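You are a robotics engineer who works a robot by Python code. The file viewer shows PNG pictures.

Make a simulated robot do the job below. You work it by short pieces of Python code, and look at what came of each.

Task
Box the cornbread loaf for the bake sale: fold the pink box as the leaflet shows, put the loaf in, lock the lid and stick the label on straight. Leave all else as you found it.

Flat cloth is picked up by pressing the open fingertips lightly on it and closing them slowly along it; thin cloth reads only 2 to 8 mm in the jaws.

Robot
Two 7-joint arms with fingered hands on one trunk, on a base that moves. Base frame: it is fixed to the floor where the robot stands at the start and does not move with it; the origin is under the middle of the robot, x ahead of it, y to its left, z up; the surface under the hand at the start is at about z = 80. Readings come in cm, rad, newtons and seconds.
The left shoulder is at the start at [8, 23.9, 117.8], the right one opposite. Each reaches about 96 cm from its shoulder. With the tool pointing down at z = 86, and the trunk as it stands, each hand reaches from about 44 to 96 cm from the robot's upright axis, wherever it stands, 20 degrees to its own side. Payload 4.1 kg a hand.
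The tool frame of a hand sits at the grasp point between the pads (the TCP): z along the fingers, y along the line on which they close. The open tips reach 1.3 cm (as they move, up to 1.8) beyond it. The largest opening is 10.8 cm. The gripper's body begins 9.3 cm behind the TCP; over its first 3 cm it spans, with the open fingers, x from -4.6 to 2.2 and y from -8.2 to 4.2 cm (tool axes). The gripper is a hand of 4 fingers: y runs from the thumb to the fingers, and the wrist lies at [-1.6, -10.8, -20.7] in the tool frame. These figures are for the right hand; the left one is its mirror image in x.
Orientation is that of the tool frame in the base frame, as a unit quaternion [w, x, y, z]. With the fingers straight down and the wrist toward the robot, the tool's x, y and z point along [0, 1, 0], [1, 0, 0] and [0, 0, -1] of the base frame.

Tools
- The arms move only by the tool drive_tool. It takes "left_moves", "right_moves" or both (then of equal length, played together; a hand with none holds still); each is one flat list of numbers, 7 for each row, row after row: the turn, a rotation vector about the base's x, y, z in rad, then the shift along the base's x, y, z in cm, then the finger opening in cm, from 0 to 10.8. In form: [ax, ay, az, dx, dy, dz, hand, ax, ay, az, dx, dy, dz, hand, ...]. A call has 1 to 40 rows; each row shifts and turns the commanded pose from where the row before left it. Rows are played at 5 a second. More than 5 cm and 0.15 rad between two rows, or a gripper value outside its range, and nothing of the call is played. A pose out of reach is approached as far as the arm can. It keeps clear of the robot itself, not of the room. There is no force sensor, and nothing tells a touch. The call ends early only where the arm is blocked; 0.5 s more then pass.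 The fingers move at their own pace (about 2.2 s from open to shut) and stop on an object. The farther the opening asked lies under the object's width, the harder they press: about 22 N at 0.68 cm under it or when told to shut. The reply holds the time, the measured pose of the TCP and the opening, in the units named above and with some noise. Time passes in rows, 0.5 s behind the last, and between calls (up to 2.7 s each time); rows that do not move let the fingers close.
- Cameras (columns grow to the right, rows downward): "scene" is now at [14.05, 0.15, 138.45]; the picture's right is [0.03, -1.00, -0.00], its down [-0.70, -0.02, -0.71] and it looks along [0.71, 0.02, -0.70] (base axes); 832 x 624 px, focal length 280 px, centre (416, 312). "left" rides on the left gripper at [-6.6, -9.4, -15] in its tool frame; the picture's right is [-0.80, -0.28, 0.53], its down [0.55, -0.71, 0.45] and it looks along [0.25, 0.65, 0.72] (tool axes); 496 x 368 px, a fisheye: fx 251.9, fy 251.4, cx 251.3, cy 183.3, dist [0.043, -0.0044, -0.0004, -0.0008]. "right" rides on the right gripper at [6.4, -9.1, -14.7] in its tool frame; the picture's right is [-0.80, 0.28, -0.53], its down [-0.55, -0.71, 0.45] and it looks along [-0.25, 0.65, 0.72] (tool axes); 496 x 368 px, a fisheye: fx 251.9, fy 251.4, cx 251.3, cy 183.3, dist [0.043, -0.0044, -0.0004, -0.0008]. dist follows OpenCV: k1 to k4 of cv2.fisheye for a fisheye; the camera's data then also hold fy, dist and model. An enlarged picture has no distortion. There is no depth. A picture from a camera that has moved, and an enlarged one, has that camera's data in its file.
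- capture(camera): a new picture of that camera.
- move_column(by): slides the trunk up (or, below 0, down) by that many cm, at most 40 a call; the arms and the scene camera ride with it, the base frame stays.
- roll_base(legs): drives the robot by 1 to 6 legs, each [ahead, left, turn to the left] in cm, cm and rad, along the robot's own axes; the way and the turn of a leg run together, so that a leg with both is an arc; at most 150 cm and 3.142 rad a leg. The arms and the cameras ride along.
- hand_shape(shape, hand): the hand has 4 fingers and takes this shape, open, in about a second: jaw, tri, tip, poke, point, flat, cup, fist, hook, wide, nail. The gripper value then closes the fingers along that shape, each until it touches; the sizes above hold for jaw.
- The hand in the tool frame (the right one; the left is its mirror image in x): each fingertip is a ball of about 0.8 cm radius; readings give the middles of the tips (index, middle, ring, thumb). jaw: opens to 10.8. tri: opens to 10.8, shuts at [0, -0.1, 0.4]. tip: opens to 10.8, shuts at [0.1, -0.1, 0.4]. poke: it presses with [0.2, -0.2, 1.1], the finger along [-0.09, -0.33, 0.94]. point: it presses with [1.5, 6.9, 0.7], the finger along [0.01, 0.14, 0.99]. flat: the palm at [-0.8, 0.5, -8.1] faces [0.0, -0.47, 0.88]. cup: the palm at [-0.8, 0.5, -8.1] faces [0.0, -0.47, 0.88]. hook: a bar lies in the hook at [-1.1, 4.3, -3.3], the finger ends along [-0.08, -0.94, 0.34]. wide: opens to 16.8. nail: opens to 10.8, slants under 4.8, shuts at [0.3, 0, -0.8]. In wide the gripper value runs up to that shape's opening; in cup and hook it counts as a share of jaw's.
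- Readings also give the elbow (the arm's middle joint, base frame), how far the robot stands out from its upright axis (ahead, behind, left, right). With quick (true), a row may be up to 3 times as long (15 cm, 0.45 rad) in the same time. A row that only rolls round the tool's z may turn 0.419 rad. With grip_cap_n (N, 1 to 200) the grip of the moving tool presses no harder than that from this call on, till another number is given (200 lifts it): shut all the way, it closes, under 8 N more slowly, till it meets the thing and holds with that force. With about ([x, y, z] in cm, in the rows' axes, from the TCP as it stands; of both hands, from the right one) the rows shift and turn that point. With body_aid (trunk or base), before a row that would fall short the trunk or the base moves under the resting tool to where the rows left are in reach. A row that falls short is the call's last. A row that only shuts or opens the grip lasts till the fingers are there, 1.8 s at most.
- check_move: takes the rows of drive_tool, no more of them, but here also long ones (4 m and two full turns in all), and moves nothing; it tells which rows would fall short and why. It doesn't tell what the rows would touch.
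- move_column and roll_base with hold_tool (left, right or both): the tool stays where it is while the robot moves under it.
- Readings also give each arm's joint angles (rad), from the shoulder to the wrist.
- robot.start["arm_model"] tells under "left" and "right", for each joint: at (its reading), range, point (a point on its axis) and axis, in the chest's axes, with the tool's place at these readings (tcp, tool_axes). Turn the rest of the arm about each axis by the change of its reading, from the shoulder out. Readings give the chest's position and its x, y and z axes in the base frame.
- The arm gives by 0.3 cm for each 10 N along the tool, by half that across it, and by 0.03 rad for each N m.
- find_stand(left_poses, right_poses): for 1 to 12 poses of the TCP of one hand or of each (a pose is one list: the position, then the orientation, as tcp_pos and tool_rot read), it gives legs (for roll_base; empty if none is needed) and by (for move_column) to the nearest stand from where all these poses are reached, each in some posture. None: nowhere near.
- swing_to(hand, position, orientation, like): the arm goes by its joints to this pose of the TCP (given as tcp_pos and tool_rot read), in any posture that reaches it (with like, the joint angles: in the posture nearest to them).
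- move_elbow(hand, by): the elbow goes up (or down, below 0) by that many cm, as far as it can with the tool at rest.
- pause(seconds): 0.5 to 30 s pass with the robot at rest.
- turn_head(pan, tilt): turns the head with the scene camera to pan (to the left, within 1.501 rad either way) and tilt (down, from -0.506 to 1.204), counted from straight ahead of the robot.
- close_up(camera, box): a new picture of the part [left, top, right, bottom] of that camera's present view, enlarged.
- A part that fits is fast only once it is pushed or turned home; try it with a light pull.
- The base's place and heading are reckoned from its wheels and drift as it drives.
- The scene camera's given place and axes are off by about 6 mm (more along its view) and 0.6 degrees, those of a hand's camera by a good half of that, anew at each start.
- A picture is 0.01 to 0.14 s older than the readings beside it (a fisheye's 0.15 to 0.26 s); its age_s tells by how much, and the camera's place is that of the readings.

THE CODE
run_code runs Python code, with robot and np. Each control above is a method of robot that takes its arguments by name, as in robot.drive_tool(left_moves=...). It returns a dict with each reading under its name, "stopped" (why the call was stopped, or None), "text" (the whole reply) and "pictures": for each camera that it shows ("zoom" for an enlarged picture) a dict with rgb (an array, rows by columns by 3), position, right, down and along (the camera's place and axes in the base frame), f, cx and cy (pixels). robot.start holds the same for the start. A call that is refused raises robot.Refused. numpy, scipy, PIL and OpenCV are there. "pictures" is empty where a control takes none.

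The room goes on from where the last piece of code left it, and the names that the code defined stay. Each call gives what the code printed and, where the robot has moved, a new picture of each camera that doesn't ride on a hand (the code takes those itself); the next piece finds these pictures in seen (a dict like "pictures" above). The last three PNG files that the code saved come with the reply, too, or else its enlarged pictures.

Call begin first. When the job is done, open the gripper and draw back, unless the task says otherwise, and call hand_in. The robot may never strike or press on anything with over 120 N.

Request:
begin()

```text
The code runs in /workdir/runs/start0.
t: 0.0
left_tcp_pos: [51.27, 22.82, 95.33]
left_tool_rot: [0.0, 0.707, 0.708, 0.0]
left_opening: 10.77
left_shape: jaw
left_fingertips: [[-0.93, 6.13, 0.41], [1.06, 6.25, 0.35], [2.84, 6.16, 0.0], [0.71, -6.06, 0.18]]
left_joint angles: [0.475, 0.656, -0.398, 2.512, 0.504, -2.012, 0.932]
left_elbow: [27.26, 44.59, 91.85]
right_tcp_pos: [59.95, -32.47, 98.73]
right_tool_rot: [-0.001, 0.707, 0.707, 0.0]
right_opening: 10.79
right_shape: jaw
right_fingertips: [[0.91, 6.09, 0.4], [-1.05, 6.22, 0.45], [-2.81, 6.27, 0.05], [-0.74, -6.06, 0.23]]
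right_joint angles: [0.833, 1.335, -0.606, 1.918, -2.014, 1.279, -2.393]
right_elbow: [25.98, -58.09, 116.03]
trunk travel left (down, up): [-68.2, 25.8]
robot x, y, heading: [0.17, -0.34, -0.003]
stands out: [68.1, 28.9, 52.7, 65.7]
chest position: [0.34, -0.05, 117.42]
chest axes: [[1.0, 0.0, -0.0035], [0.0, 1.0, 0.0007], [0.0035, -0.0007, 1.0]]
head pan, tilt: [0.028, 0.778]
at 0 s; pictures: scene
```

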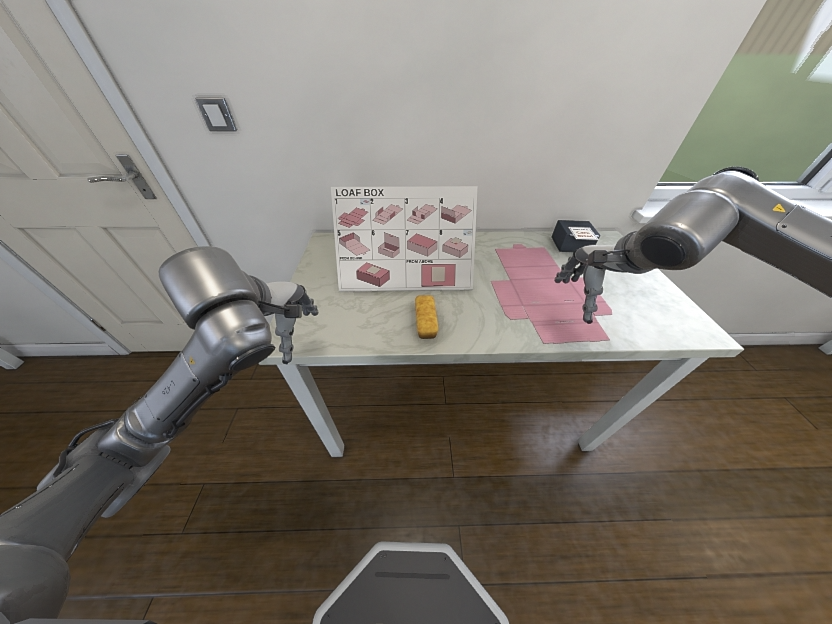

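```python
from PIL import Image
def save(p,name,scale=1):
    im=Image.fromarray(p['rgb'])
    if scale!=1: im=im.resize((int(im.width*scale),int(im.height*scale)),Image.LANCZOS)
    im.save(name)
r=robot.close_up(camera='scene',box=[325,180,485,300]); save(r['pictures']['zoom'],'a.png')
print(r['text'])
r=robot.close_up(camera='scene',box=[470,210,650,350]); save(r['pictures']['zoom'],'b.png')
print(robot.start.keys()); print(robot.start['arm_model'])
```

```text
5.20 times; it has an f, cx and cy of its own
dict_keys(['stopped', 'text', 't', 'left_tcp_pos', 'left_tool_rot', 'left_opening', 'left_shape', 'left_fingertips', 'left_joint angles', 'left_elbow', 'right_tcp_pos', 'right_tool_rot', 'right_opening', 'right_shape', 'right_fingertips', 'right_joint angles', 'right_elbow', 'trunk travel left (down, up)', 'robot x, y, heading', 'stands out', 'chest position', 'chest axes', 'head pan, tilt', 'pictures', 'arm_model'])
{'left': {'at': [0.4756, 0.65642, -0.39863, 2.51223, 0.50475, -2.01271, 0.93166], 'range': [[-1.15192, 2.96706], [-0.40143, 2.56563], [-2.56563, 2.56563], [0.03491, 2.51327], [-2.86234, 2.86234], [-2.00713, 2.00713], [-3.00197, 3.00197]], 'point': [[6.59, 16.64, 0.04], [7.59, 23.93, 0.27], [12.54, 30.58, -7.67], [26.89, 44.73, -25.63], [31.72, 37.03, -19.4], [39.69, 24.64, -1.24], [43.03, 24.64, -5.62]], 'axis': [[0.001, -0.9555, -0.2949], [0.8875, -0.135, 0.4406], [-0.4315, -0.5791, 0.6917], [-0.1954, -0.6886, -0.6983], [-0.1696, 0.7251, -0.6675], [-0.6382, -0.5969, -0.4863], [-0.6063, 0.0004, 0.7952]], 'slides': [False, False, False, False, False, False, False], 'tcp': [50.63, 23.01, -21.88], 'tool_axes': [[-0.0001, 1.0, -0.0006], [1.0, 0.0001, 0.0057], [0.0057, -0.0006, -1.0]]}, 'right': {'at': [0.83165, 1.3343, -0.60633, 1.91724, -2.01359, 1.2788,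 -2.39215], 'range': [[-1.15192, 2.96706], [-0.40143, 2.56563], [-2.56563, 2.56563], [0.03491, 2.51327], [-2.86234, 2.86234], [-2.00713, 2.00713], [-3.00197, 3.00197]], 'point': [[6.59, -16.49, 0.06], [8.2, -23.64, 0.75], [12.54, -34.24, -0.09], [25.56, -57.84, -1.47], [35.39, -53.3, 0.58], [48.3, -33.88, 2.28], [51.64, -33.89, -2.1]], 'axis': [[-0.001, -0.9551, 0.2961], [-0.6712, -0.2189, -0.7083], [0.378, -0.9229, -0.073], [-0.1415, -0.1355, 0.9806], [0.7322, 0.6524, 0.1958], [-0.5414, 0.7319, -0.4138], [0.6066, -0.0008, -0.795]], 'slides': [False, False, False, False, False, False, False], 'tcp': [59.25, -32.29, -18.36], 'tool_axes': [[0.0002, 1.0, -0.0009], [1.0, -0.0002, 0.006], [0.006, -0.0009, -1.0]]}}
at 0 s; pictures: a.png, b.png
```

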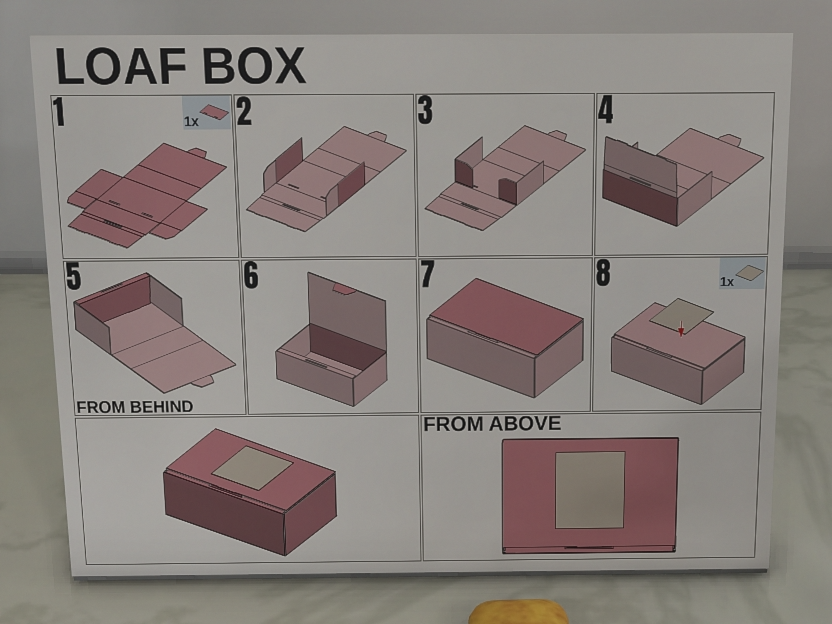

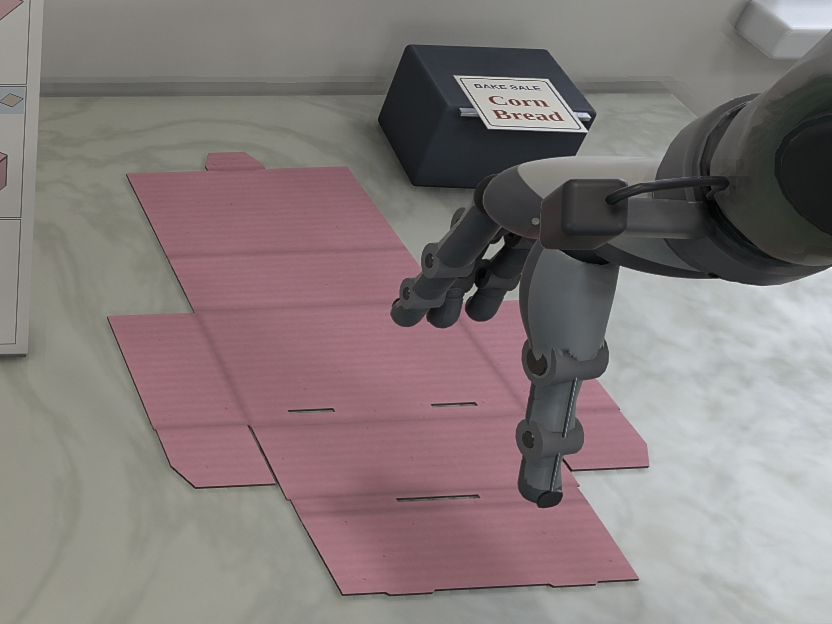

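```python
for i,b in enumerate([[332,196,404,240],[400,196,478,240],[332,228,404,264]]):
    r=robot.close_up(camera='scene',box=b); save(r['pictures']['zoom'],f'z{i}.png'); print(r['text'])
```

```text
11.56 times; it has an f, cx and cy of its own
10.67 times; it has an f, cx and cy of its own
11.56 times; it has an f, cx and cy of its own
at 0 s; pictures: z0.png, z1.png, z2.png
```

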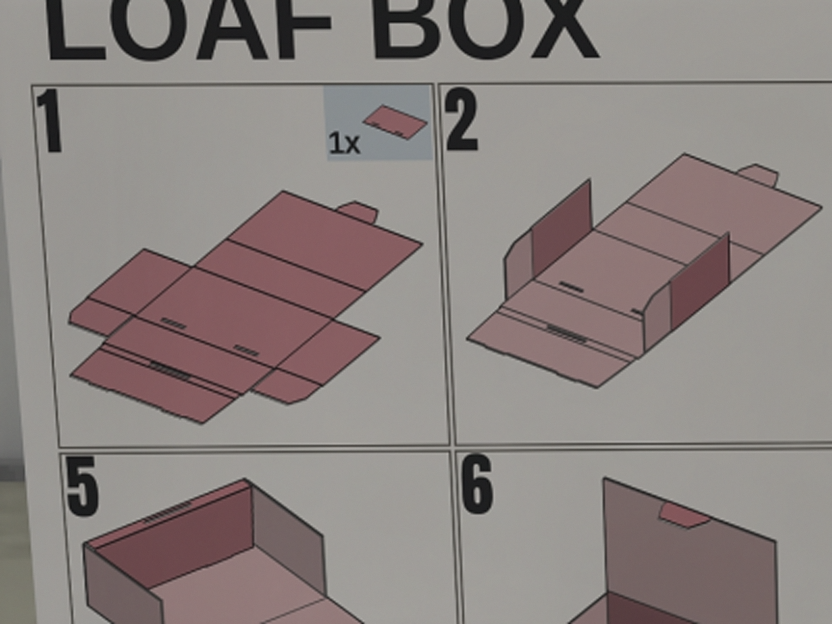

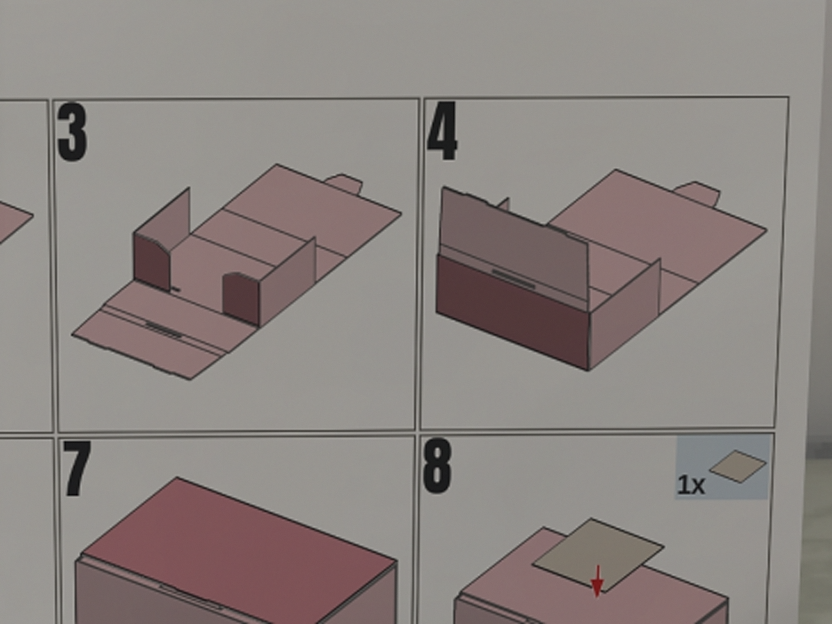

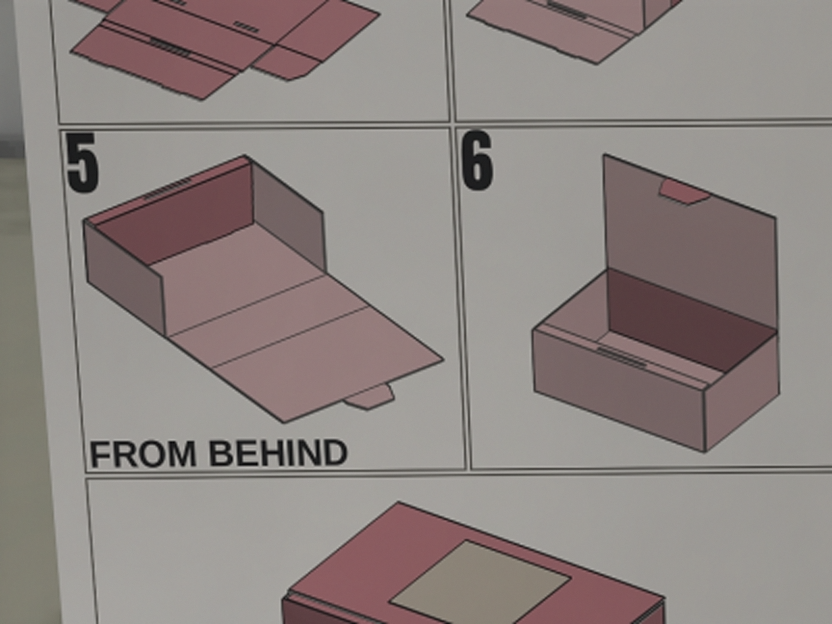

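```python
for i,b in enumerate([[400,228,478,264],[338,256,478,296],[545,210,605,258]]):
    r=robot.close_up(camera='scene',box=b); save(r['pictures']['zoom'],f'z{i}.png'); print(r['text'])
```

```text
10.67 times; it has an f, cx and cy of its own
5.94 times; it has an f, cx and cy of its own
13.00 times; it has an f, cx and cy of its own
at 0 s; pictures: z0.png, z1.png, z2.png
```

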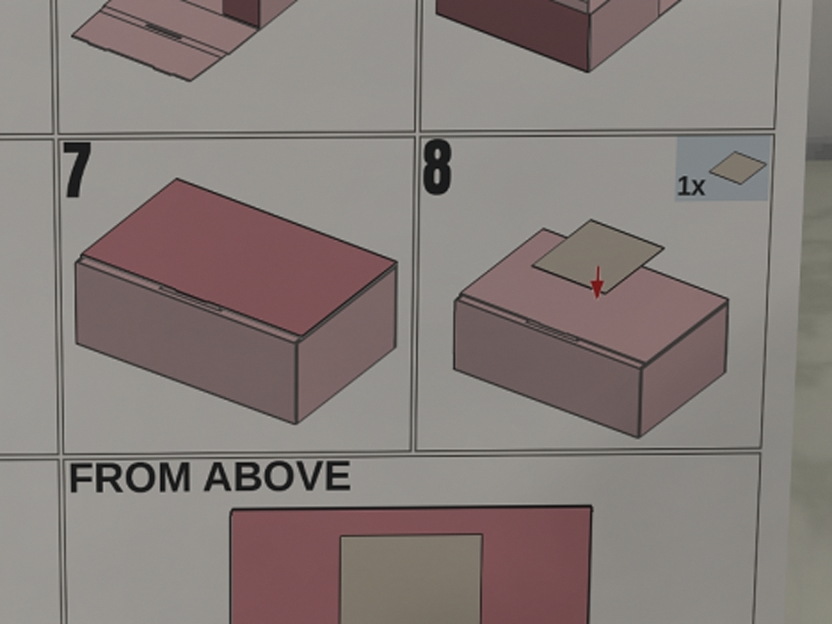

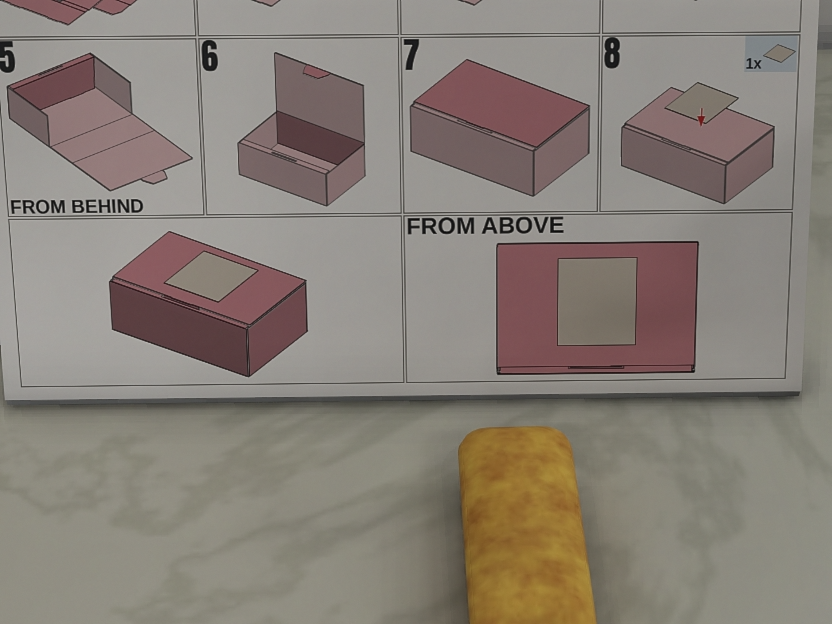

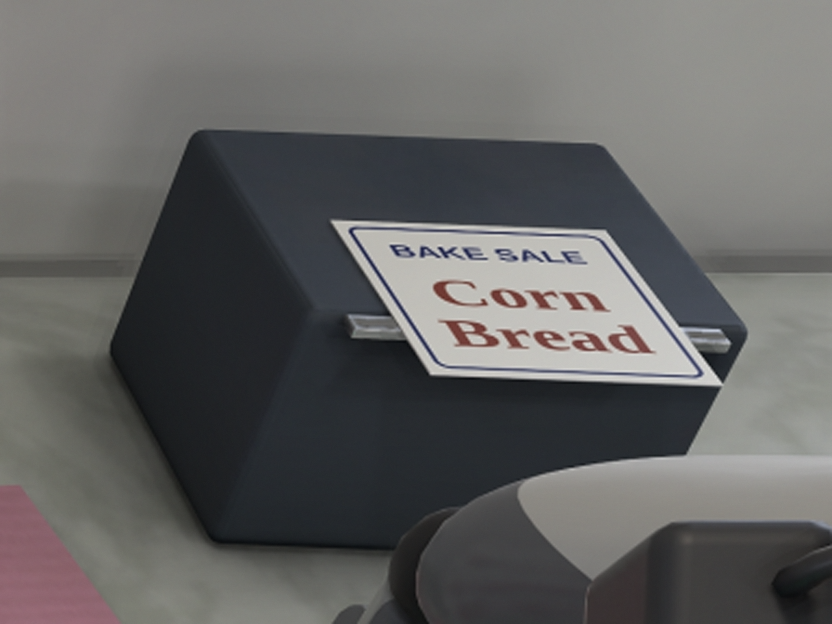

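```python
from scipy.spatial.transform import Rotation as Rot
import cv2
np.set_printoptions(precision=2,suppress=True)
def ray(p,u,v):
    if 'dist' in p and p.get('model','')=='fisheye' or ('dist' in p and p['dist'] is not None and len(p['dist'])==4):
        K=np.array([[p['f'],0,p['cx']],[0,p.get('fy',p['f']),p['cy']],[0,0,1]])
        xy=cv2.fisheye.undistortPoints(np.array([[[u,v]]],float),K,np.array(p['dist'],float))[0,0]
    else: xy=((u-p['cx'])/p['f'],(v-p['cy'])/p['f'])
    d=np.array(p['right'])*xy[0]+np.array(p['down'])*xy[1]+np.array(p['along'])
    return np.array(p['position'],float),d/np.linalg.norm(d)
def bp(p,u,v,z=80):
    o,d=ray(p,u,v); return o+d*(z-o[2])/d[2]
def proj(p,X):
    X=np.array(X,float)-np.array(p['position'])
    c=np.array([X@np.array(p['right']),X@np.array(p['down']),X@np.array(p['along'])])
    if 'dist' in p and p['dist'] is not None and len(p['dist'])==4:
        r=np.hypot(c[0],c[1]); th=np.arctan2(r,c[2]); k=p['dist']
        td=th*(1+k[0]*th**2+k[1]*th**4+k[2]*th**6+k[3]*th**8)
        s=td/max(r,1e-9)
        return np.array([p['cx']+p['f']*c[0]*s,p['cy']+p.get('fy',p['f'])*c[1]*s])
    return np.array([p['cx']+p['f']*c[0]/c[2],p['cy']+p['f']*c[1]/c[2]])
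def tri(obs):
    A=np.zeros((3,3));b=np.zeros(3);rs=[]
    for p,u,v in obs:
        o,d=ray(p,u,v);M=np.eye(3)-np.outer(d,d);A+=M;b+=M@o;rs.append((o,M))
    X=np.linalg.solve(A,b)
    return X,[round(float(np.linalg.norm(M@(X-o))),2) for o,M in rs]
S0=robot.start['pictures']['scene']
print({k:v for k,v in S0.items() if k!='rgb'})
for n,(u,v) in dict(tFL=(258,363),tFR=(744,349),tBL=(314,230),tBR=(612,229),loafF=(427,338),loafB=(425,300),leafL=(338,291),leafR=(473,290),bxFL=(544,344),bxFR=(608,340),lidL=(497,249),lidR=(545,247),sideL=(493,281),disp=(559,251)).items():
    print(n,bp(S0,u,v))
```

```text
{'position': array([ 14.05,   0.15, 138.45]), 'right': array([ 0.03, -1.  , -0.  ]), 'down': array([-0.7 , -0.02, -0.71]), 'along': array([ 0.71,  0.02, -0.7 ]), 'f': 279.6, 'cx': 416.0, 'cy': 312.0, 'age_s': 0.074}
tFL [53.69 40.93 80.  ]
tFR [ 61.48 -84.32  80.  ]
tBL [120.78  46.13  80.  ]
tBR [124.94 -79.67  80.  ]
loafF [62.98 -1.44 80.  ]
loafB [78.26 -0.83 80.  ]
leafL [81.8  27.12 80.  ]
leafR [ 83.46 -16.26  80.  ]
bxFL [ 61.75 -32.54  80.  ]
bxFR [ 63.6  -50.18  80.  ]
lidL [108.04 -28.31  80.  ]
lidR [109.96 -47.13  80.  ]
sideL [ 88.29 -23.48  80.  ]
disp [107.26 -51.6   80.  ]
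at 0 s; pictures: none, as the robot has not moved
```

```python
ST=dict(robot.start)
def upd(r):
    for k,v in r.items():
        if k not in('pictures','text'): ST[k]=v
    if r.get('stopped'): print('STOPPED:',r['stopped'])
    return r
def q2R(q): return Rot.from_quat([q[1],q[2],q[3],q[0]])
def R2q(R):
    q=R.as_quat(); return [float(q[3]),float(q[0]),float(q[1]),float(q[2])]
def pos(h): return np.array(ST[h+'_tcp_pos'],float)
def rot(h): return q2R(ST[h+'_tool_rot'])
def cap(c,name=None,scale=1):
    p=robot.capture(camera=c)['pictures'][c]
    if name: save(p,name,scale)
    return p
def zoom(c,box,name=None):
    p=robot.close_up(camera=c,box=[int(b) for b in box])['pictures']['zoom']
    if name: save(p,name)
    return p
pr=cap('right','r.png',1.6); pl=cap('left','l.png',1.6)
print({k:v for k,v in pr.items() if k!='rgb'})
```

```text
{'position': array([ 50.84, -26.08, 113.36]), 'right': array([ 0.28, -0.8 ,  0.53]), 'down': array([-0.71, -0.55, -0.45]), 'along': array([ 0.65, -0.25, -0.72]), 'f': 251.9, 'cx': 251.3, 'cy': 183.3, 'fy': 251.4, 'dist': array([ 0.04, -0.  , -0.  , -0.  ]), 'model': 'fisheye', 'age_s': 0.185}
at 0 s; pictures: r.png, l.png
```

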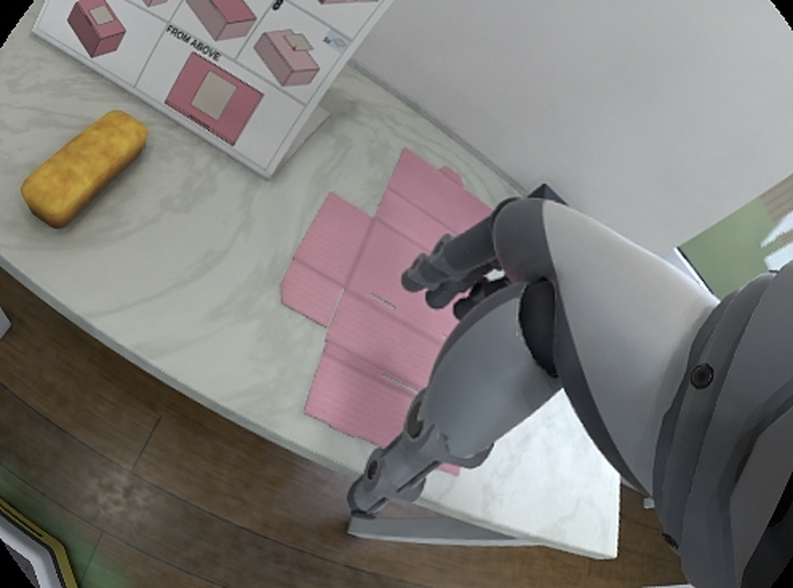

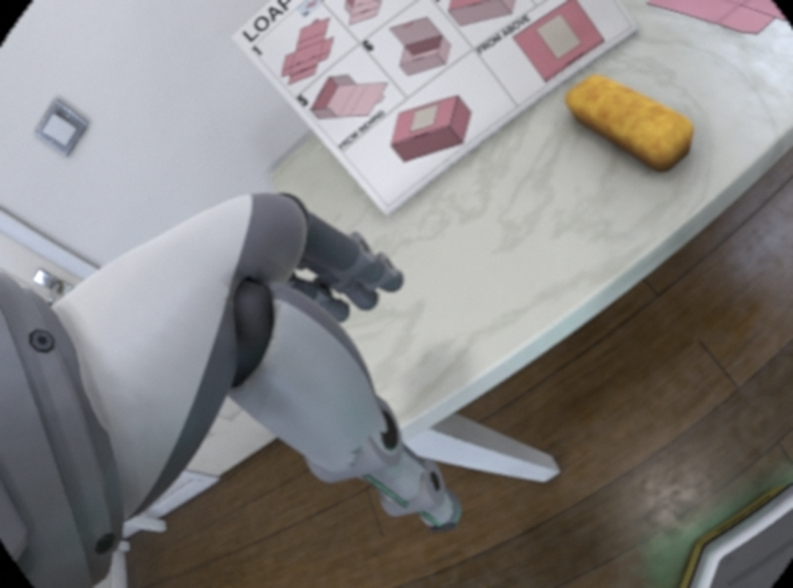

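```python
print(tri([(S0,493.4,281.2),(pr,331/1.6,193/1.6)]))
r=upd(robot.move_column(by=8)); 
r=upd(robot.roll_base(legs=[[0,-40,0],[12,0,0.09]])); print(r['text'])
r=upd(robot.turn_head(pan=0,tilt=0.85))
```

```text
(array([ 89.85, -24.21,  78.47]), [0.18, 0.18])
t: 5.7
left_tcp_pos: [61.25, -12.44, 103.36]
left_tool_rot: [-0.001, 0.679, 0.734, 0.0]
left_opening: 10.77
left_shape: jaw
left_fingertips: [[-0.93, 6.13, 0.41], [1.06, 6.25, 0.35], [2.84, 6.16, 0.0], [0.71, -6.06, 0.18]]
left_joint angles: [0.475, 0.656, -0.4, 2.513, 0.504, -2.012, 0.932]
left_elbow: [35.76, 7.18, 99.89]
right_tcp_pos: [74.16, -66.87, 106.76]
right_tool_rot: [0.0, 0.679, 0.735, 0.0]
right_opening: 10.79
right_shape: jaw
right_fingertips: [[0.91, 6.09, 0.4], [-1.05, 6.22, 0.45], [-2.81, 6.27, 0.05], [-0.74, -6.06, 0.23]]
right_joint angles: [0.829, 1.333, -0.604, 1.916, -2.014, 1.279, -2.393]
right_elbow: [42.39, -94.81, 123.64]
trunk travel left (down, up): [-76.3, 17.7]
robot x, y, heading: [11.9, -39.05, 0.08]
stands out: [68.1, 28.9, 52.7, 65.7]
chest position: [12.52, -39.32, 125.4]
chest axes: [[0.9969, 0.079, -0.003], [-0.079, 0.9969, 0.0007], [0.0031, -0.0005, 1.0]]
head pan, tilt: [0.028, 0.778]
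at 7 s; pictures: scene
```

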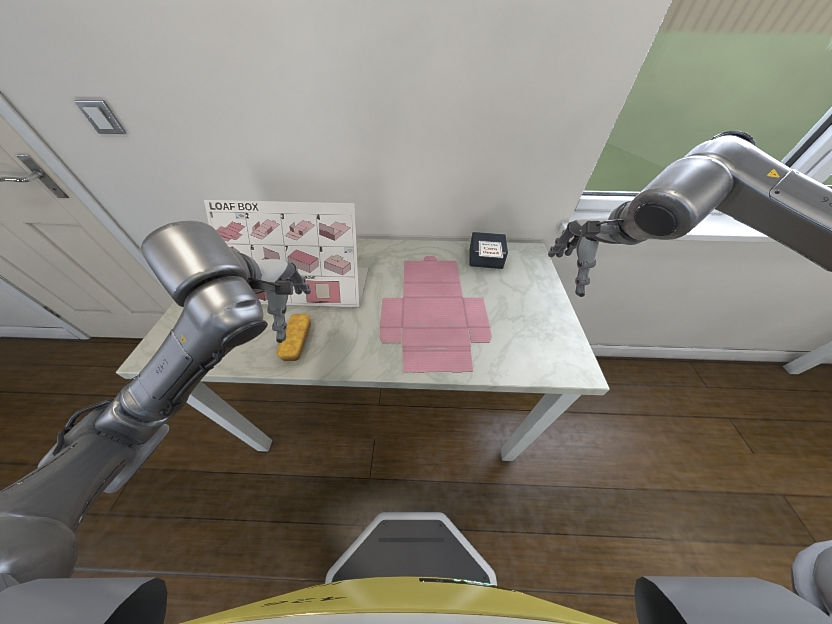

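```python
S1=seen['scene']; print({k:v for k,v in S1.items() if k!='rgb'})
Z1=zoom('scene',[355,250,525,378],'a.png')
Z2=zoom('scene',[370,310,500,380],'b.png')
Z3=zoom('scene',[390,225,520,305],'c.png')
print(Z1['rgb'].shape,Z2['rgb'].shape,Z3['rgb'].shape)
```

```text
{'position': array([ 25.7 , -38.3 , 145.91]), 'right': array([ 0.08, -1.  , -0.  ]), 'down': array([-0.75, -0.06, -0.66]), 'along': array([ 0.66,  0.05, -0.75]), 'f': 279.6, 'cx': 416.0, 'cy': 312.0, 'age_s': 0.066}
(624, 832, 3) (624, 832, 3) (624, 832, 3)
at 7 s; pictures: a.png, b.png, c.png
```

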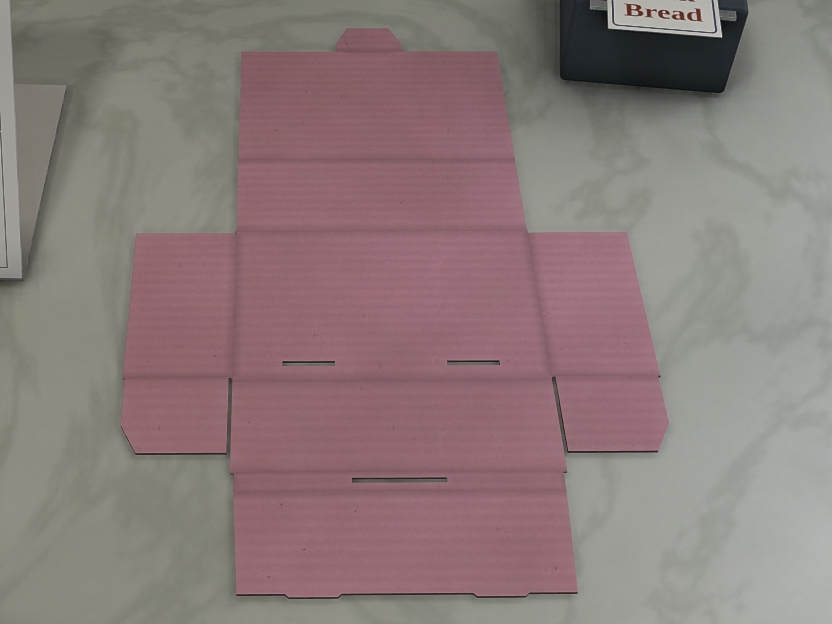

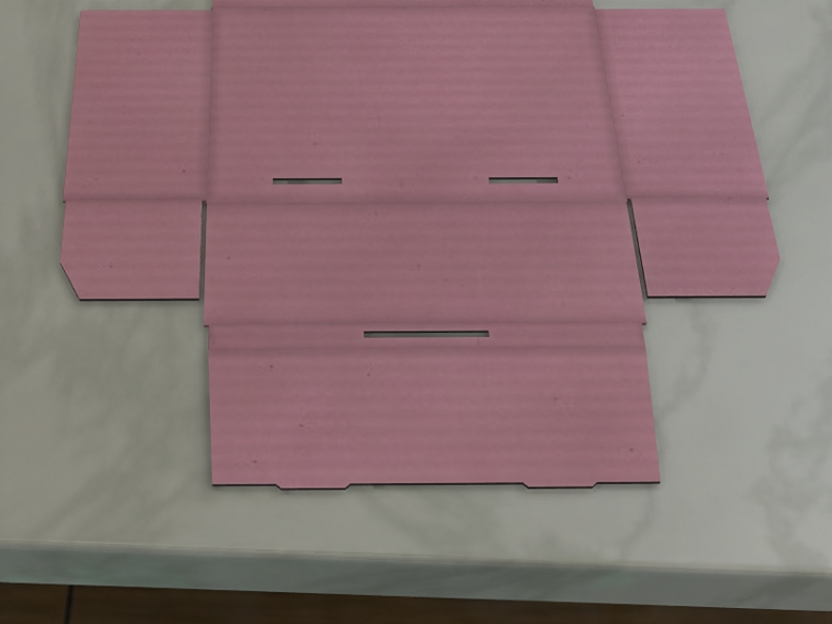

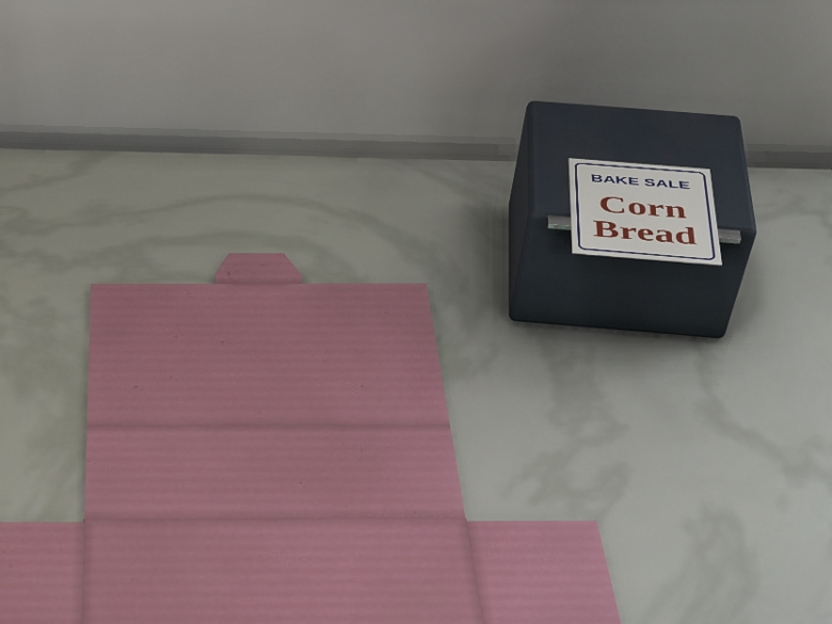

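```python
pts=dict(flFL=(232,379),flFR=(552,378),flBL=(238,232),flBR=(528,231),sLb=(136,234),sLf=(123,378),sRb=(627,232),sRf=(660,376),earL=(135,453),earLi=(226,453),earR=(658,450),earRi=(568,451),
 frL=(230,473),frR=(566,471),rimL=(234,491),rimR=(567,490),inL=(236,595),inR=(577,592),tabL=(314,598),tabR=(501,596),slotL0=(283,363),slotL1=(335,363),slotR0=(447,362),slotR1=(500,362),
 rs0=(352,480),rs1=(447,479),bkL=(239,160),bkR=(515,159),lidL=(242,52),lidR=(496,52),tg0=(334,52),tg1=(404,52),tg2=(346,29),tg3=(391,29))
for zt in (80,79):
    P={k:bp(Z1,*v,z=zt) for k,v in pts.items()}
    c=(P['flFL']+P['flFR']+P['flBL']+P['flBR'])/4
    d=P['lidL']+P['lidR']-P['inL']-P['inR']; a=np.arctan2(d[1],d[0]); print(zt,c,a)
    Rb=Rot.from_euler('z',a)
    for k in P: print(k,Rb.inv().apply(P[k]-c)[:2],end='; ')
    print()
print(tri([(S0,493.4,281.2),(Z1,136,234)]))
print(bp(Z2,0,545),bp(Z2,831,572))
```

```text
80 [ 83.66 -39.28  80.  ] 0.09060157421530467
flFL [-6.2   9.84]; flFR [-6.33 -9.76]; flBL [6.32 9.72]; flBR [ 6.2 -9.8]; sLb [ 6.21 16.57]; sLf [-6.05 16.52]; sRb [  6.04 -16.45]; sRf [ -6.24 -16.4 ]; earL [-11.63  15.4 ]; earLi [-11.68  10.07]; earR [-11.74 -15.27]; earRi [-11.75  -9.98]; frL [-13.09   9.8 ]; frR [-13.16  -9.67]; rimL [-14.33   9.55]; rimR [-14.46  -9.54]; inL [-20.99   9.3 ]; inR [-21.01  -9.17]; tabL [-21.22   5.08]; tabR [-21.2   -5.03]; slotL0 [-4.98  6.72]; slotL1 [-5.01  3.5 ]; slotR0 [-5.01 -3.43]; slotR1 [-5.04 -6.71]; rs0 [-13.65   2.76]; rs1 [-13.64  -2.72]; bkL [13.4   9.78]; bkR [13.29 -9.74]; lidL [25.49  9.78]; lidR [25.27 -9.65]; tg0 [25.41  2.74]; tg1 [25.35 -2.62]; tg2 [28.23  1.73]; tg3 [28.19 -1.78]; 
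79 [ 84.54 -39.29  79.  ] 0.09060157421530482
flFL [-6.29  9.99]; flFR [-6.42 -9.91]; flBL [6.42 9.86]; flBR [ 6.3  -9.95]; sLb [ 6.3  16.82]; sLf [-6.14 16.77]; sRb [  6.13 -16.7 ]; sRf [ -6.34 -16.65]; earL [-11.8   15.64]; earLi [-11.86  10.22]; earR [-11.92 -15.5 ]; earRi [-11.93 -10.13]; frL [-13.29   9.95]; frR [-13.36  -9.81]; rimL [-14.54   9.69]; rimR [-14.68  -9.69]; inL [-21.31   9.44]; inR [-21.32  -9.31]; tabL [-21.54   5.16]; tabR [-21.53  -5.1 ]; slotL0 [-5.05  6.82]; slotL1 [-5.09  3.55]; slotR0 [-5.08 -3.48]; slotR1 [-5.12 -6.81]; rs0 [-13.85   2.8 ]; rs1 [-13.84  -2.77]; bkL [13.61  9.93]; bkR [13.5  -9.88]; lidL [25.87  9.93]; lidR [25.66 -9.8 ]; tg0 [25.79  2.78]; tg1 [25.73 -2.65]; tg2 [28.66  1.76]; tg3 [28.62 -1.8 ]; 
(array([ 86.18, -22.81,  81.9 ]), [0.27, 0.27])
[ 58.56 -23.73  80.  ] [ 60.04 -56.9   80.  ]
at 7 s; pictures: none, as the robot has not moved
```

```python
import time
from scipy.spatial.transform import Slerp
CMD={}
def sync(*hs):
    for h in hs or ('left','right'):
        g=CMD[h][2] if h in CMD else 10.8
        CMD[h]=[pos(h),rot(h),g]
sync()
def interp(h,wps,step,rstep):
    # wps: list of (p,R,g); None keeps
    cur=list(CMD[h]); out=[]
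    for w in wps:
        w=list(w)+[None]*(3-len(w))
        p=cur[0] if w[0] is None else np.array(w[0],float); R=cur[1] if w[1] is None else w[1]; g=cur[2] if w[2] is None else w[2]
        out.append((list(cur),[p,R,g])); cur=[p,R,g]
    return out
def mkrows(L=None,R=None,step=2.5,rstep=0.1):
    segs={h:interp(h,w,step,rstep) for h,w in (('left',L),('right',R)) if w is not None}
    n=len(next(iter(segs.values()))); rows={h:[] for h in segs}; poses={h:[] for h in segs}
    for i in range(n):
        k=1
        for h in segs:
            a,b=segs[h][i]
            k=max(k,int(np.ceil(np.linalg.norm(b[0]-a[0])/step-1e-6)),int(np.ceil((b[1]*a[1].inv()).magnitude()/rstep-1e-6)))
        for h in segs:
            a,b=segs[h][i]; rv=(b[1]*a[1].inv()).as_rotvec()/k; dp=(b[0]-a[0])/k
            for j in range(k):
                g=a[2]+(b[2]-a[2])*(j+1)/k
                rows[h].append([*map(float,rv),*map(float,dp),float(g)])
                poses[h].append([a[0]+dp*(j+1),Rot.from_rotvec(rv*(j+1))*a[1],g])
    return rows,poses
def go(L=None,R=None,step=2.5,rstep=0.1,quiet=False,**kw):
    rows,poses=mkrows(L,R,step,rstep)
    n=len(next(iter(rows.values())))
    for s in range(0,n,40):
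        a={h+'_moves':[x for row in rows[h][s:s+40] for x in row] for h in rows}
        r=upd(robot.drive_tool(**a,**kw))
        for h in rows: CMD[h]=poses[h][min(s+40,n)-1]
        bad=r.get('stopped') or 'short' in r['text']
        if bad:
            print(r['text']); 
            for h in rows: sync(h)
            return False
    if not quiet:
        for h in rows: print(h,'at',pos(h),'err',pos(h)-CMD[h][0],'rot err %.3f'%(rot(h)*CMD[h][1].inv()).magnitude(),'open',ST[h+'_opening'],'elbow',ST[h+'_elbow'])
    return True
def chk(L=None,R=None):
    rows,_=mkrows(L,R,step=12,rstep=0.4)
    r=robot.check_move(**{h+'_moves':[x for row in rows[h] for x in row] for h in rows}); print(r['text']); return r
def shape(h,s):
    r=upd(robot.hand_shape(shape=s,hand=h)); CMD[h][2]=min(ST[h+'_opening'],10.8) ; print(h,s,ST[h+'_opening'],ST[h+'_fingertips']); return r
RD=Rot.from_matrix(np.array([[0,1,0],[1,0,0],[0,0,-1]]).T)
def Rz(a): return Rot.from_euler('z',a,degrees=True)
def Ry(a): return Rot.from_euler('y',a,degrees=True)
def Rx(a): return Rot.from_euler('x',a,degrees=True)
def tips(h): return pos(h)+rot(h).apply(np.array(ST[h+'_fingertips']))
chk(R=[([70,-45,105],Rz(90)*RD)])
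```

```text
right hand would fall short: row 2, 3, 4 (row 2: joint 7 at its end (1 is at the shoulder); short by 1.4 cm and 0.087 rad; another posture of the arm reaches the last pose; with body_aid the robot looks for a place from which the rows are in reach)
right fingertips at the last pose, as now bent (base frame): [[69.1, -38.8, 104.7], [71.0, -38.7, 104.7], [72.9, -38.7, 105.1], [70.8, -51.0, 104.9]]
at 7 s; pictures: scene
```

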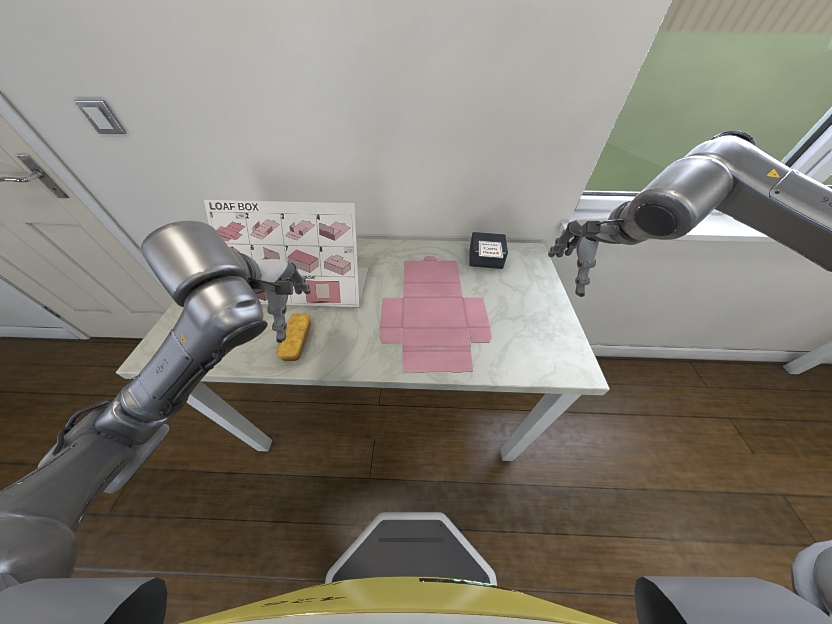

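```python
from scipy.optimize import least_squares
AM=robot.start['arm_model']
def fk(h,q,chest=None,full=False):
    m=AM[h]; Rm=np.eye(3); t=np.zeros(3); pts=[]
    for i in range(7):
        p=np.array(m['point'][i]); a=np.array(m['axis'][i]); a=a/np.linalg.norm(a)
        pts.append(Rm@p+t)
        Ri=Rot.from_rotvec(a*(q[i]-m['at'][i])).as_matrix()
        t=t+Rm@(p-Ri@p); Rm=Rm@Ri
    P=Rm@np.array(m['tcp'])+t; Rt=Rm@np.array(m['tool_axes']).T
    cp,ca=chest if chest is not None else (np.array(ST['chest position']),np.array(ST['chest axes']).T)
    P=ca@P+cp; Rt=Rot.from_matrix(ca@Rt)
    if full: return P,Rt,np.array([ca@x+cp for x in pts])
    return P,Rt
for h in ('left','right'):
    P,Rt,pp=fk(h,ST[h+'_joint angles'],full=True); print(P-pos(h),(Rt*rot(h).inv()).magnitude(),pp[3],ST[h+'_elbow'])
def ik(h,P,Rt,q0=None,n=20,chest=None,seed=0):
    lo,hi=np.array(AM[h]['range']).T; mid=(lo+hi)/2; hw=(hi-lo)/2; rs=np.random.RandomState(seed); out=[]
    for k in range(n if q0 is None else 1):
        qs=np.clip(np.array(q0,float),lo+1e-3,hi-1e-3) if q0 is not None else mid+hw*rs.uniform(-.8,.8,7)
        def f(q):
            a,b=fk(h,q,chest); return np.r_[(a-P),30*(b*Rt.inv()).as_rotvec(),0.3*((q-mid)/hw)**3]
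        s=least_squares(f,qs,bounds=(lo,hi),max_nfev=60)
        if np.linalg.norm(s.fun[:6])<0.3:
            if not any(np.abs(s.x-o).max()<0.25 for o in out): out.append(s.x)
    out.sort(key=lambda q:-np.min(np.minimum(q-lo,hi-q)))
    return out
def showik(h,P,Rt,**k):
    lo,hi=np.array(AM[h]['range']).T
    o=ik(h,np.array(P,float),Rt,**k)
    for q in o[:4]: print('  ',q,'margin %.2f'%np.min(np.minimum(q-lo,hi-q)),'elbow',fk(h,q,k.get('chest'),True)[2][3])
    if not o: print('   none')
    return o
t0=time.time()
for a in (0,45,90,135):
    print('right',a); showik('right',[80,-52,82],Rz(a)*RD,n=10)
for a in (0,-45,-90):
    print('left',a); showik('left',[80,-30,82],Rz(a)*RD,n=10)
print(time.time()-t0)
```

```text
[-0.19  0.08  0.07] 0.003538630226742651 [35.73  7.4  99.67] [35.76, 7.18, 99.89]
[-0.08  0.09  0.02] 0.002187229956761091 [ 42.62 -94.93 123.69] [42.39, -94.81, 123.64]
right 0
   [ 0.76  0.76 -1.17  1.75  0.36 -1.2   1.37] margin 0.76 elbow [ 49.58 -81.18 106.37]
   [ 0.61  0.63 -0.92  1.73  0.28 -1.28  1.15] margin 0.72 elbow [ 46.43 -78.79 100.86]
   [ 0.48  0.43 -0.64  1.7   0.15 -1.36  0.88] margin 0.65 elbow [ 42.73 -73.47  95.24]
   [ 1.28  0.83 -1.64  1.54 -2.4   0.9  -1.66] margin 0.47 elbow [ 57.52 -78.22 122.02]
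right 45
   [ 0.72  0.82 -1.01  1.7   0.86 -0.83  0.3 ] margin 0.81 elbow [ 48.25 -83.56 107.02]
   [ 0.48  0.47 -0.45  1.67  0.71 -1.21 -0.09] margin 0.79 elbow [ 43.12 -75.13  96.17]
   [ 1.38  0.89 -2.14  1.57  0.11 -0.13  1.67] margin 0.42 elbow [ 56.92 -80.01 125.14]
   [ 1.66  0.67 -2.4   1.37 -2.26 -0.08 -1.9 ] margin 0.17 elbow [ 60.45 -69.67 132.06]
right 90
   [ 0.99  0.77 -1.31  0.98 -0.99  0.95  1.68] margin 0.95 elbow [ 54.45 -79.19 112.79]
   [ 0.85  0.73 -0.9   1.39  1.61 -1.09 -0.93] margin 0.92 elbow [ 52.26 -79.64 108.95]
   [ 0.68  0.05  0.21  1.29  0.64 -1.83 -1.3 ] margin 0.17 elbow [ 48.01 -59.71  97.38]
   [ 1.4  -0.25  2.13  1.35  2.19  1.67  0.62] margin 0.15 elbow [ 55.15 -44.66 114.74]
right 135
   [ 1.12  0.54 -1.12  0.89  1.92 -1.52 -1.82] margin 0.49 elbow [ 58.28 -69.87 113.71]
   [ 1.18  0.5  -1.65  0.45 -0.75  1.5   0.85] margin 0.42 elbow [ 58.78 -67.81 113.98]
   [ 1.41 -0.06  2.18  0.91  1.68  1.75  0.2 ] margin 0.26 elbow [ 58.23 -50.63 116.36]
   [ 1.32 -0.04  1.71  0.42 -0.96 -1.8  -2.46] margin 0.20 elbow [ 58.29 -52.67 114.69]
left 0
   [ 1.19  0.58 -1.69  1.61  0.51 -1.02  1.67] margin 0.88 elbow [ 53.15  -1.04 115.27]
   [ 0.88  0.48 -1.23  1.57  0.37 -1.21  1.3 ] margin 0.80 elbow [ 48.11  -1.76 104.96]
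   [ 0.61  0.2  -0.74  1.5   0.1  -1.33  0.83] margin 0.60 elbow [41.74 -9.83 95.63]
   [ 1.41  0.53 -1.74  1.34 -2.29  0.84 -1.68] margin 0.58 elbow [ 56.15  -4.97 122.55]
left -45
   [ 1.02  0.63 -1.37  1.55  0.92 -0.68  0.43] margin 0.97 elbow [ 49.96   2.19 111.31]
   [ 0.87  0.56 -1.11  1.54  0.87 -0.85  0.26] margin 0.96 elbow [ 47.59   0.96 106.15]
   [ 0.64  0.27 -0.59  1.49  0.66 -1.19 -0.11] margin 0.67 elbow [42.82 -7.23 97.06]
   [ 1.46  0.58 -2.14  1.23 -0.68  0.11  2.55] margin 0.42 elbow [ 55.65  -2.82 124.16]
left -90
   [ 1.01  0.45 -0.99  1.17  1.6  -1.11 -0.98] margin 0.85 elbow [ 51.57  -3.75 109.22]
   [ 1.1   0.46 -1.32  0.74 -1.03  1.02  1.65] margin 0.70 elbow [ 53.04  -4.66 111.63]
   [ 1.63  0.23 -2.49  0.83 -2.73 -0.82 -1.84] margin 0.08 elbow [ 57.83 -16.53 126.23]
   [ 1.42 -0.37  2.1   1.13  2.19  1.56  0.78] margin 0.03 elbow [ 52.   -31.45 114.86]
9.474815845489502
at 7 s; pictures: none, as the robot has not moved
```

```python
def swing(h,P,Rt,like=None):
    kw={} if like is None else dict(like=[float(x) for x in like])
    r=upd(robot.swing_to(hand=h,position=[float(x) for x in P],orientation=R2q(Rt),**kw)); sync(h)
    print(h,pos(h),ST[h+'_joint angles'],ST[h+'_elbow']); return r
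Pq=np.array([66,-46,108.]); Rq=Rz(90)*RD
q=ik('right',Pq,Rq,q0=[0.85,0.73,-0.9,1.39,1.61,-1.09,-0.93]); print(q)
swing('right',Pq,Rq,q[0])
def around(c,X,half,name=None,ref=None):
    p=ref or cap(c); u,v=proj(p,X); H,W=p['rgb'].shape[:2]
    hw=half; hh=half*H/W
    l=min(max(0,u-hw),W-2*hw); t=min(max(0,v-hh),H-2*hh)
    return zoom(c,[l,t,l+2*hw,t+2*hh],name)
z=around('scene',Pq+[0,0,5],90,'a.png')
shape('right','nail')
go(R=[(None,None,3.0),(None,None,3.0)])
print(ST['right_fingertips'])
z=around('scene',Pq+[0,0,3],60,'b.png')
cap('right','c.png',1.6)
```

```text
[array([ 1.18,  1.11, -0.97,  2.18,  1.74, -1.05, -0.22])]
right [ 65.99 -46.03 107.84] [1.162, 1.108, -0.946, 2.19, 1.728, -1.063, -0.211] [51.84, -87.31, 125.1]
right nail 10.37 [[0.08, 6.01, 0.42], [-1.04, -0.27, -4.65], [-2.69, -0.79, -5.75], [-0.74, -6.06, 0.23]]
right at [ 65.99 -46.04 107.84] err [ 0.   -0.01  0.  ] rot err 0.000 open 2.91 elbow [51.64, -87.48, 125.53]
[[0.1, 2.31, -0.71], [-0.95, -0.37, -5.1], [-2.7, -0.78, -6.03], [-0.01, -2.3, -0.91]]
at 15 s; pictures: scene, a.png, b.png, c.png
```

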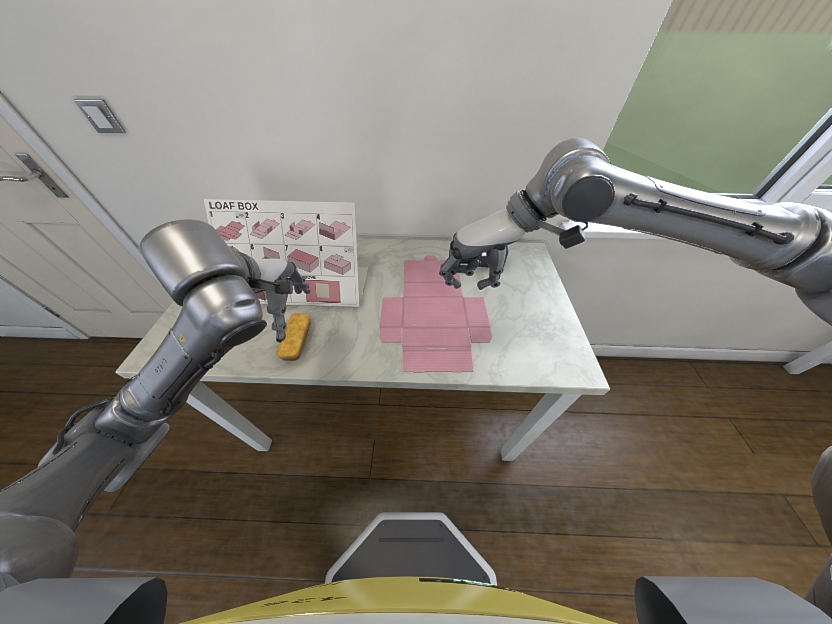

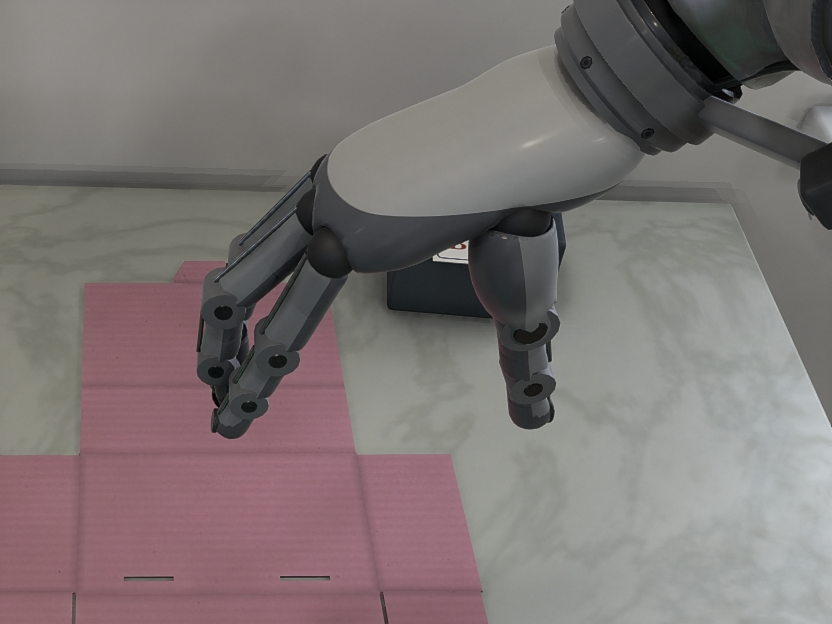

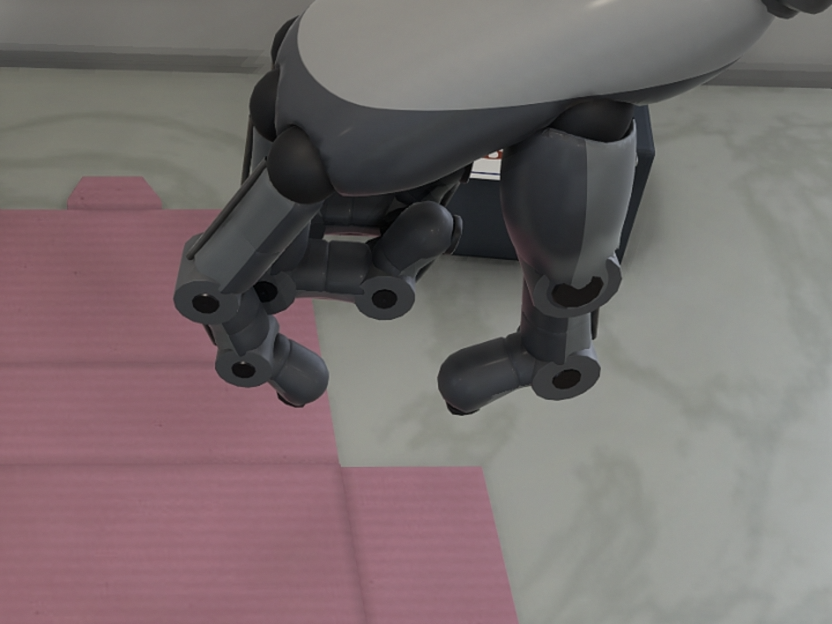

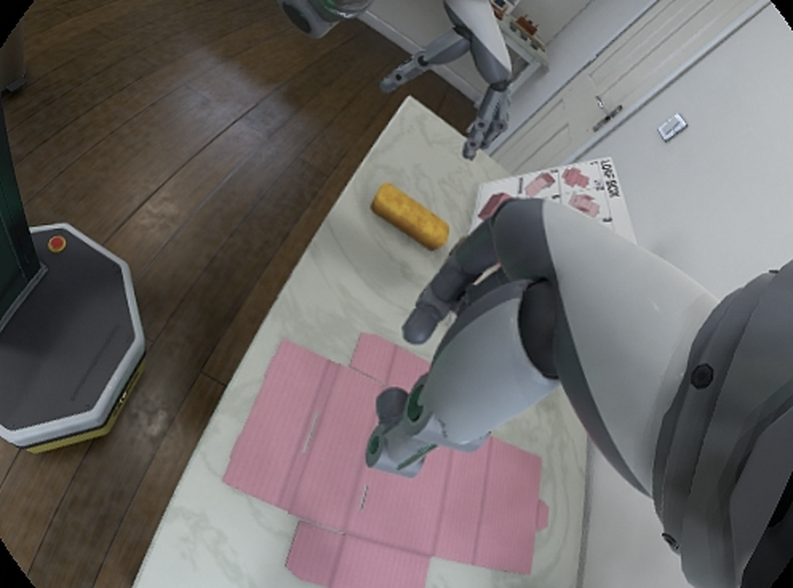

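```python
Rq=Ry(40)*Rz(90)*RD; Pq=np.array([58,-40,112.])
chk(R=[(Pq,Rq)])
go(R=[(Pq,Rq)])
def hold(h,g,n=1):
    rows=[0,0,0,0,0,0,float(g)]*n
    r=upd(robot.drive_tool(**{h+'_moves':rows})); CMD[h][2]=g; return r
ims=[]
for g in (6,4.5,3,1.5,0):
    hold('right',g,3); print(g,ST['right_opening'],ST['right_fingertips'])
    if g in (4.5,1.5,0):
        z=around('scene',Pq+Rq.apply([0,0,-2]),65,f'n{g}.png')
```

```text
every row is in reach
right fingertips at the last pose, as now bent (base frame): [[58.4, -37.7, 112.8], [62.0, -40.3, 115.5], [63.9, -40.7, 115.0], [58.6, -42.3, 112.9]]
right at [ 58.06 -40.03 112.3 ] err [ 0.06 -0.03  0.3 ] rot err 0.009 open 2.98 elbow [56.23, -80.95, 123.49]
6 6.0 [[0.0, 3.76, -0.12], [-1.01, -0.32, -5.1], [-2.7, -0.78, -6.03], [-0.33, -3.79, -0.29]]
4.5 4.55 [[0.04, 3.01, -0.8], [-1.01, -0.32, -5.1], [-2.73, -0.83, -5.94], [-0.19, -3.09, -0.92]]
3 2.8 [[0.16, 2.18, -0.73], [-0.92, -0.43, -5.1], [-2.63, -0.87, -6.01], [0.08, -2.21, -0.91]]
1.5 1.37 [[0.28, 1.49, -0.73], [-0.99, -0.36, -4.95], [-2.63, -0.87, -6.01], [0.14, -1.51, -0.84]]
0 0.0 [[0.36, 0.54, -0.83], [-0.89, -0.38, -5.79], [-2.71, -0.71, -6.68], [0.35, -0.45, -1.0]]
at 25 s; pictures: scene, n4.5.png, n1.5.png, n0.png
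```

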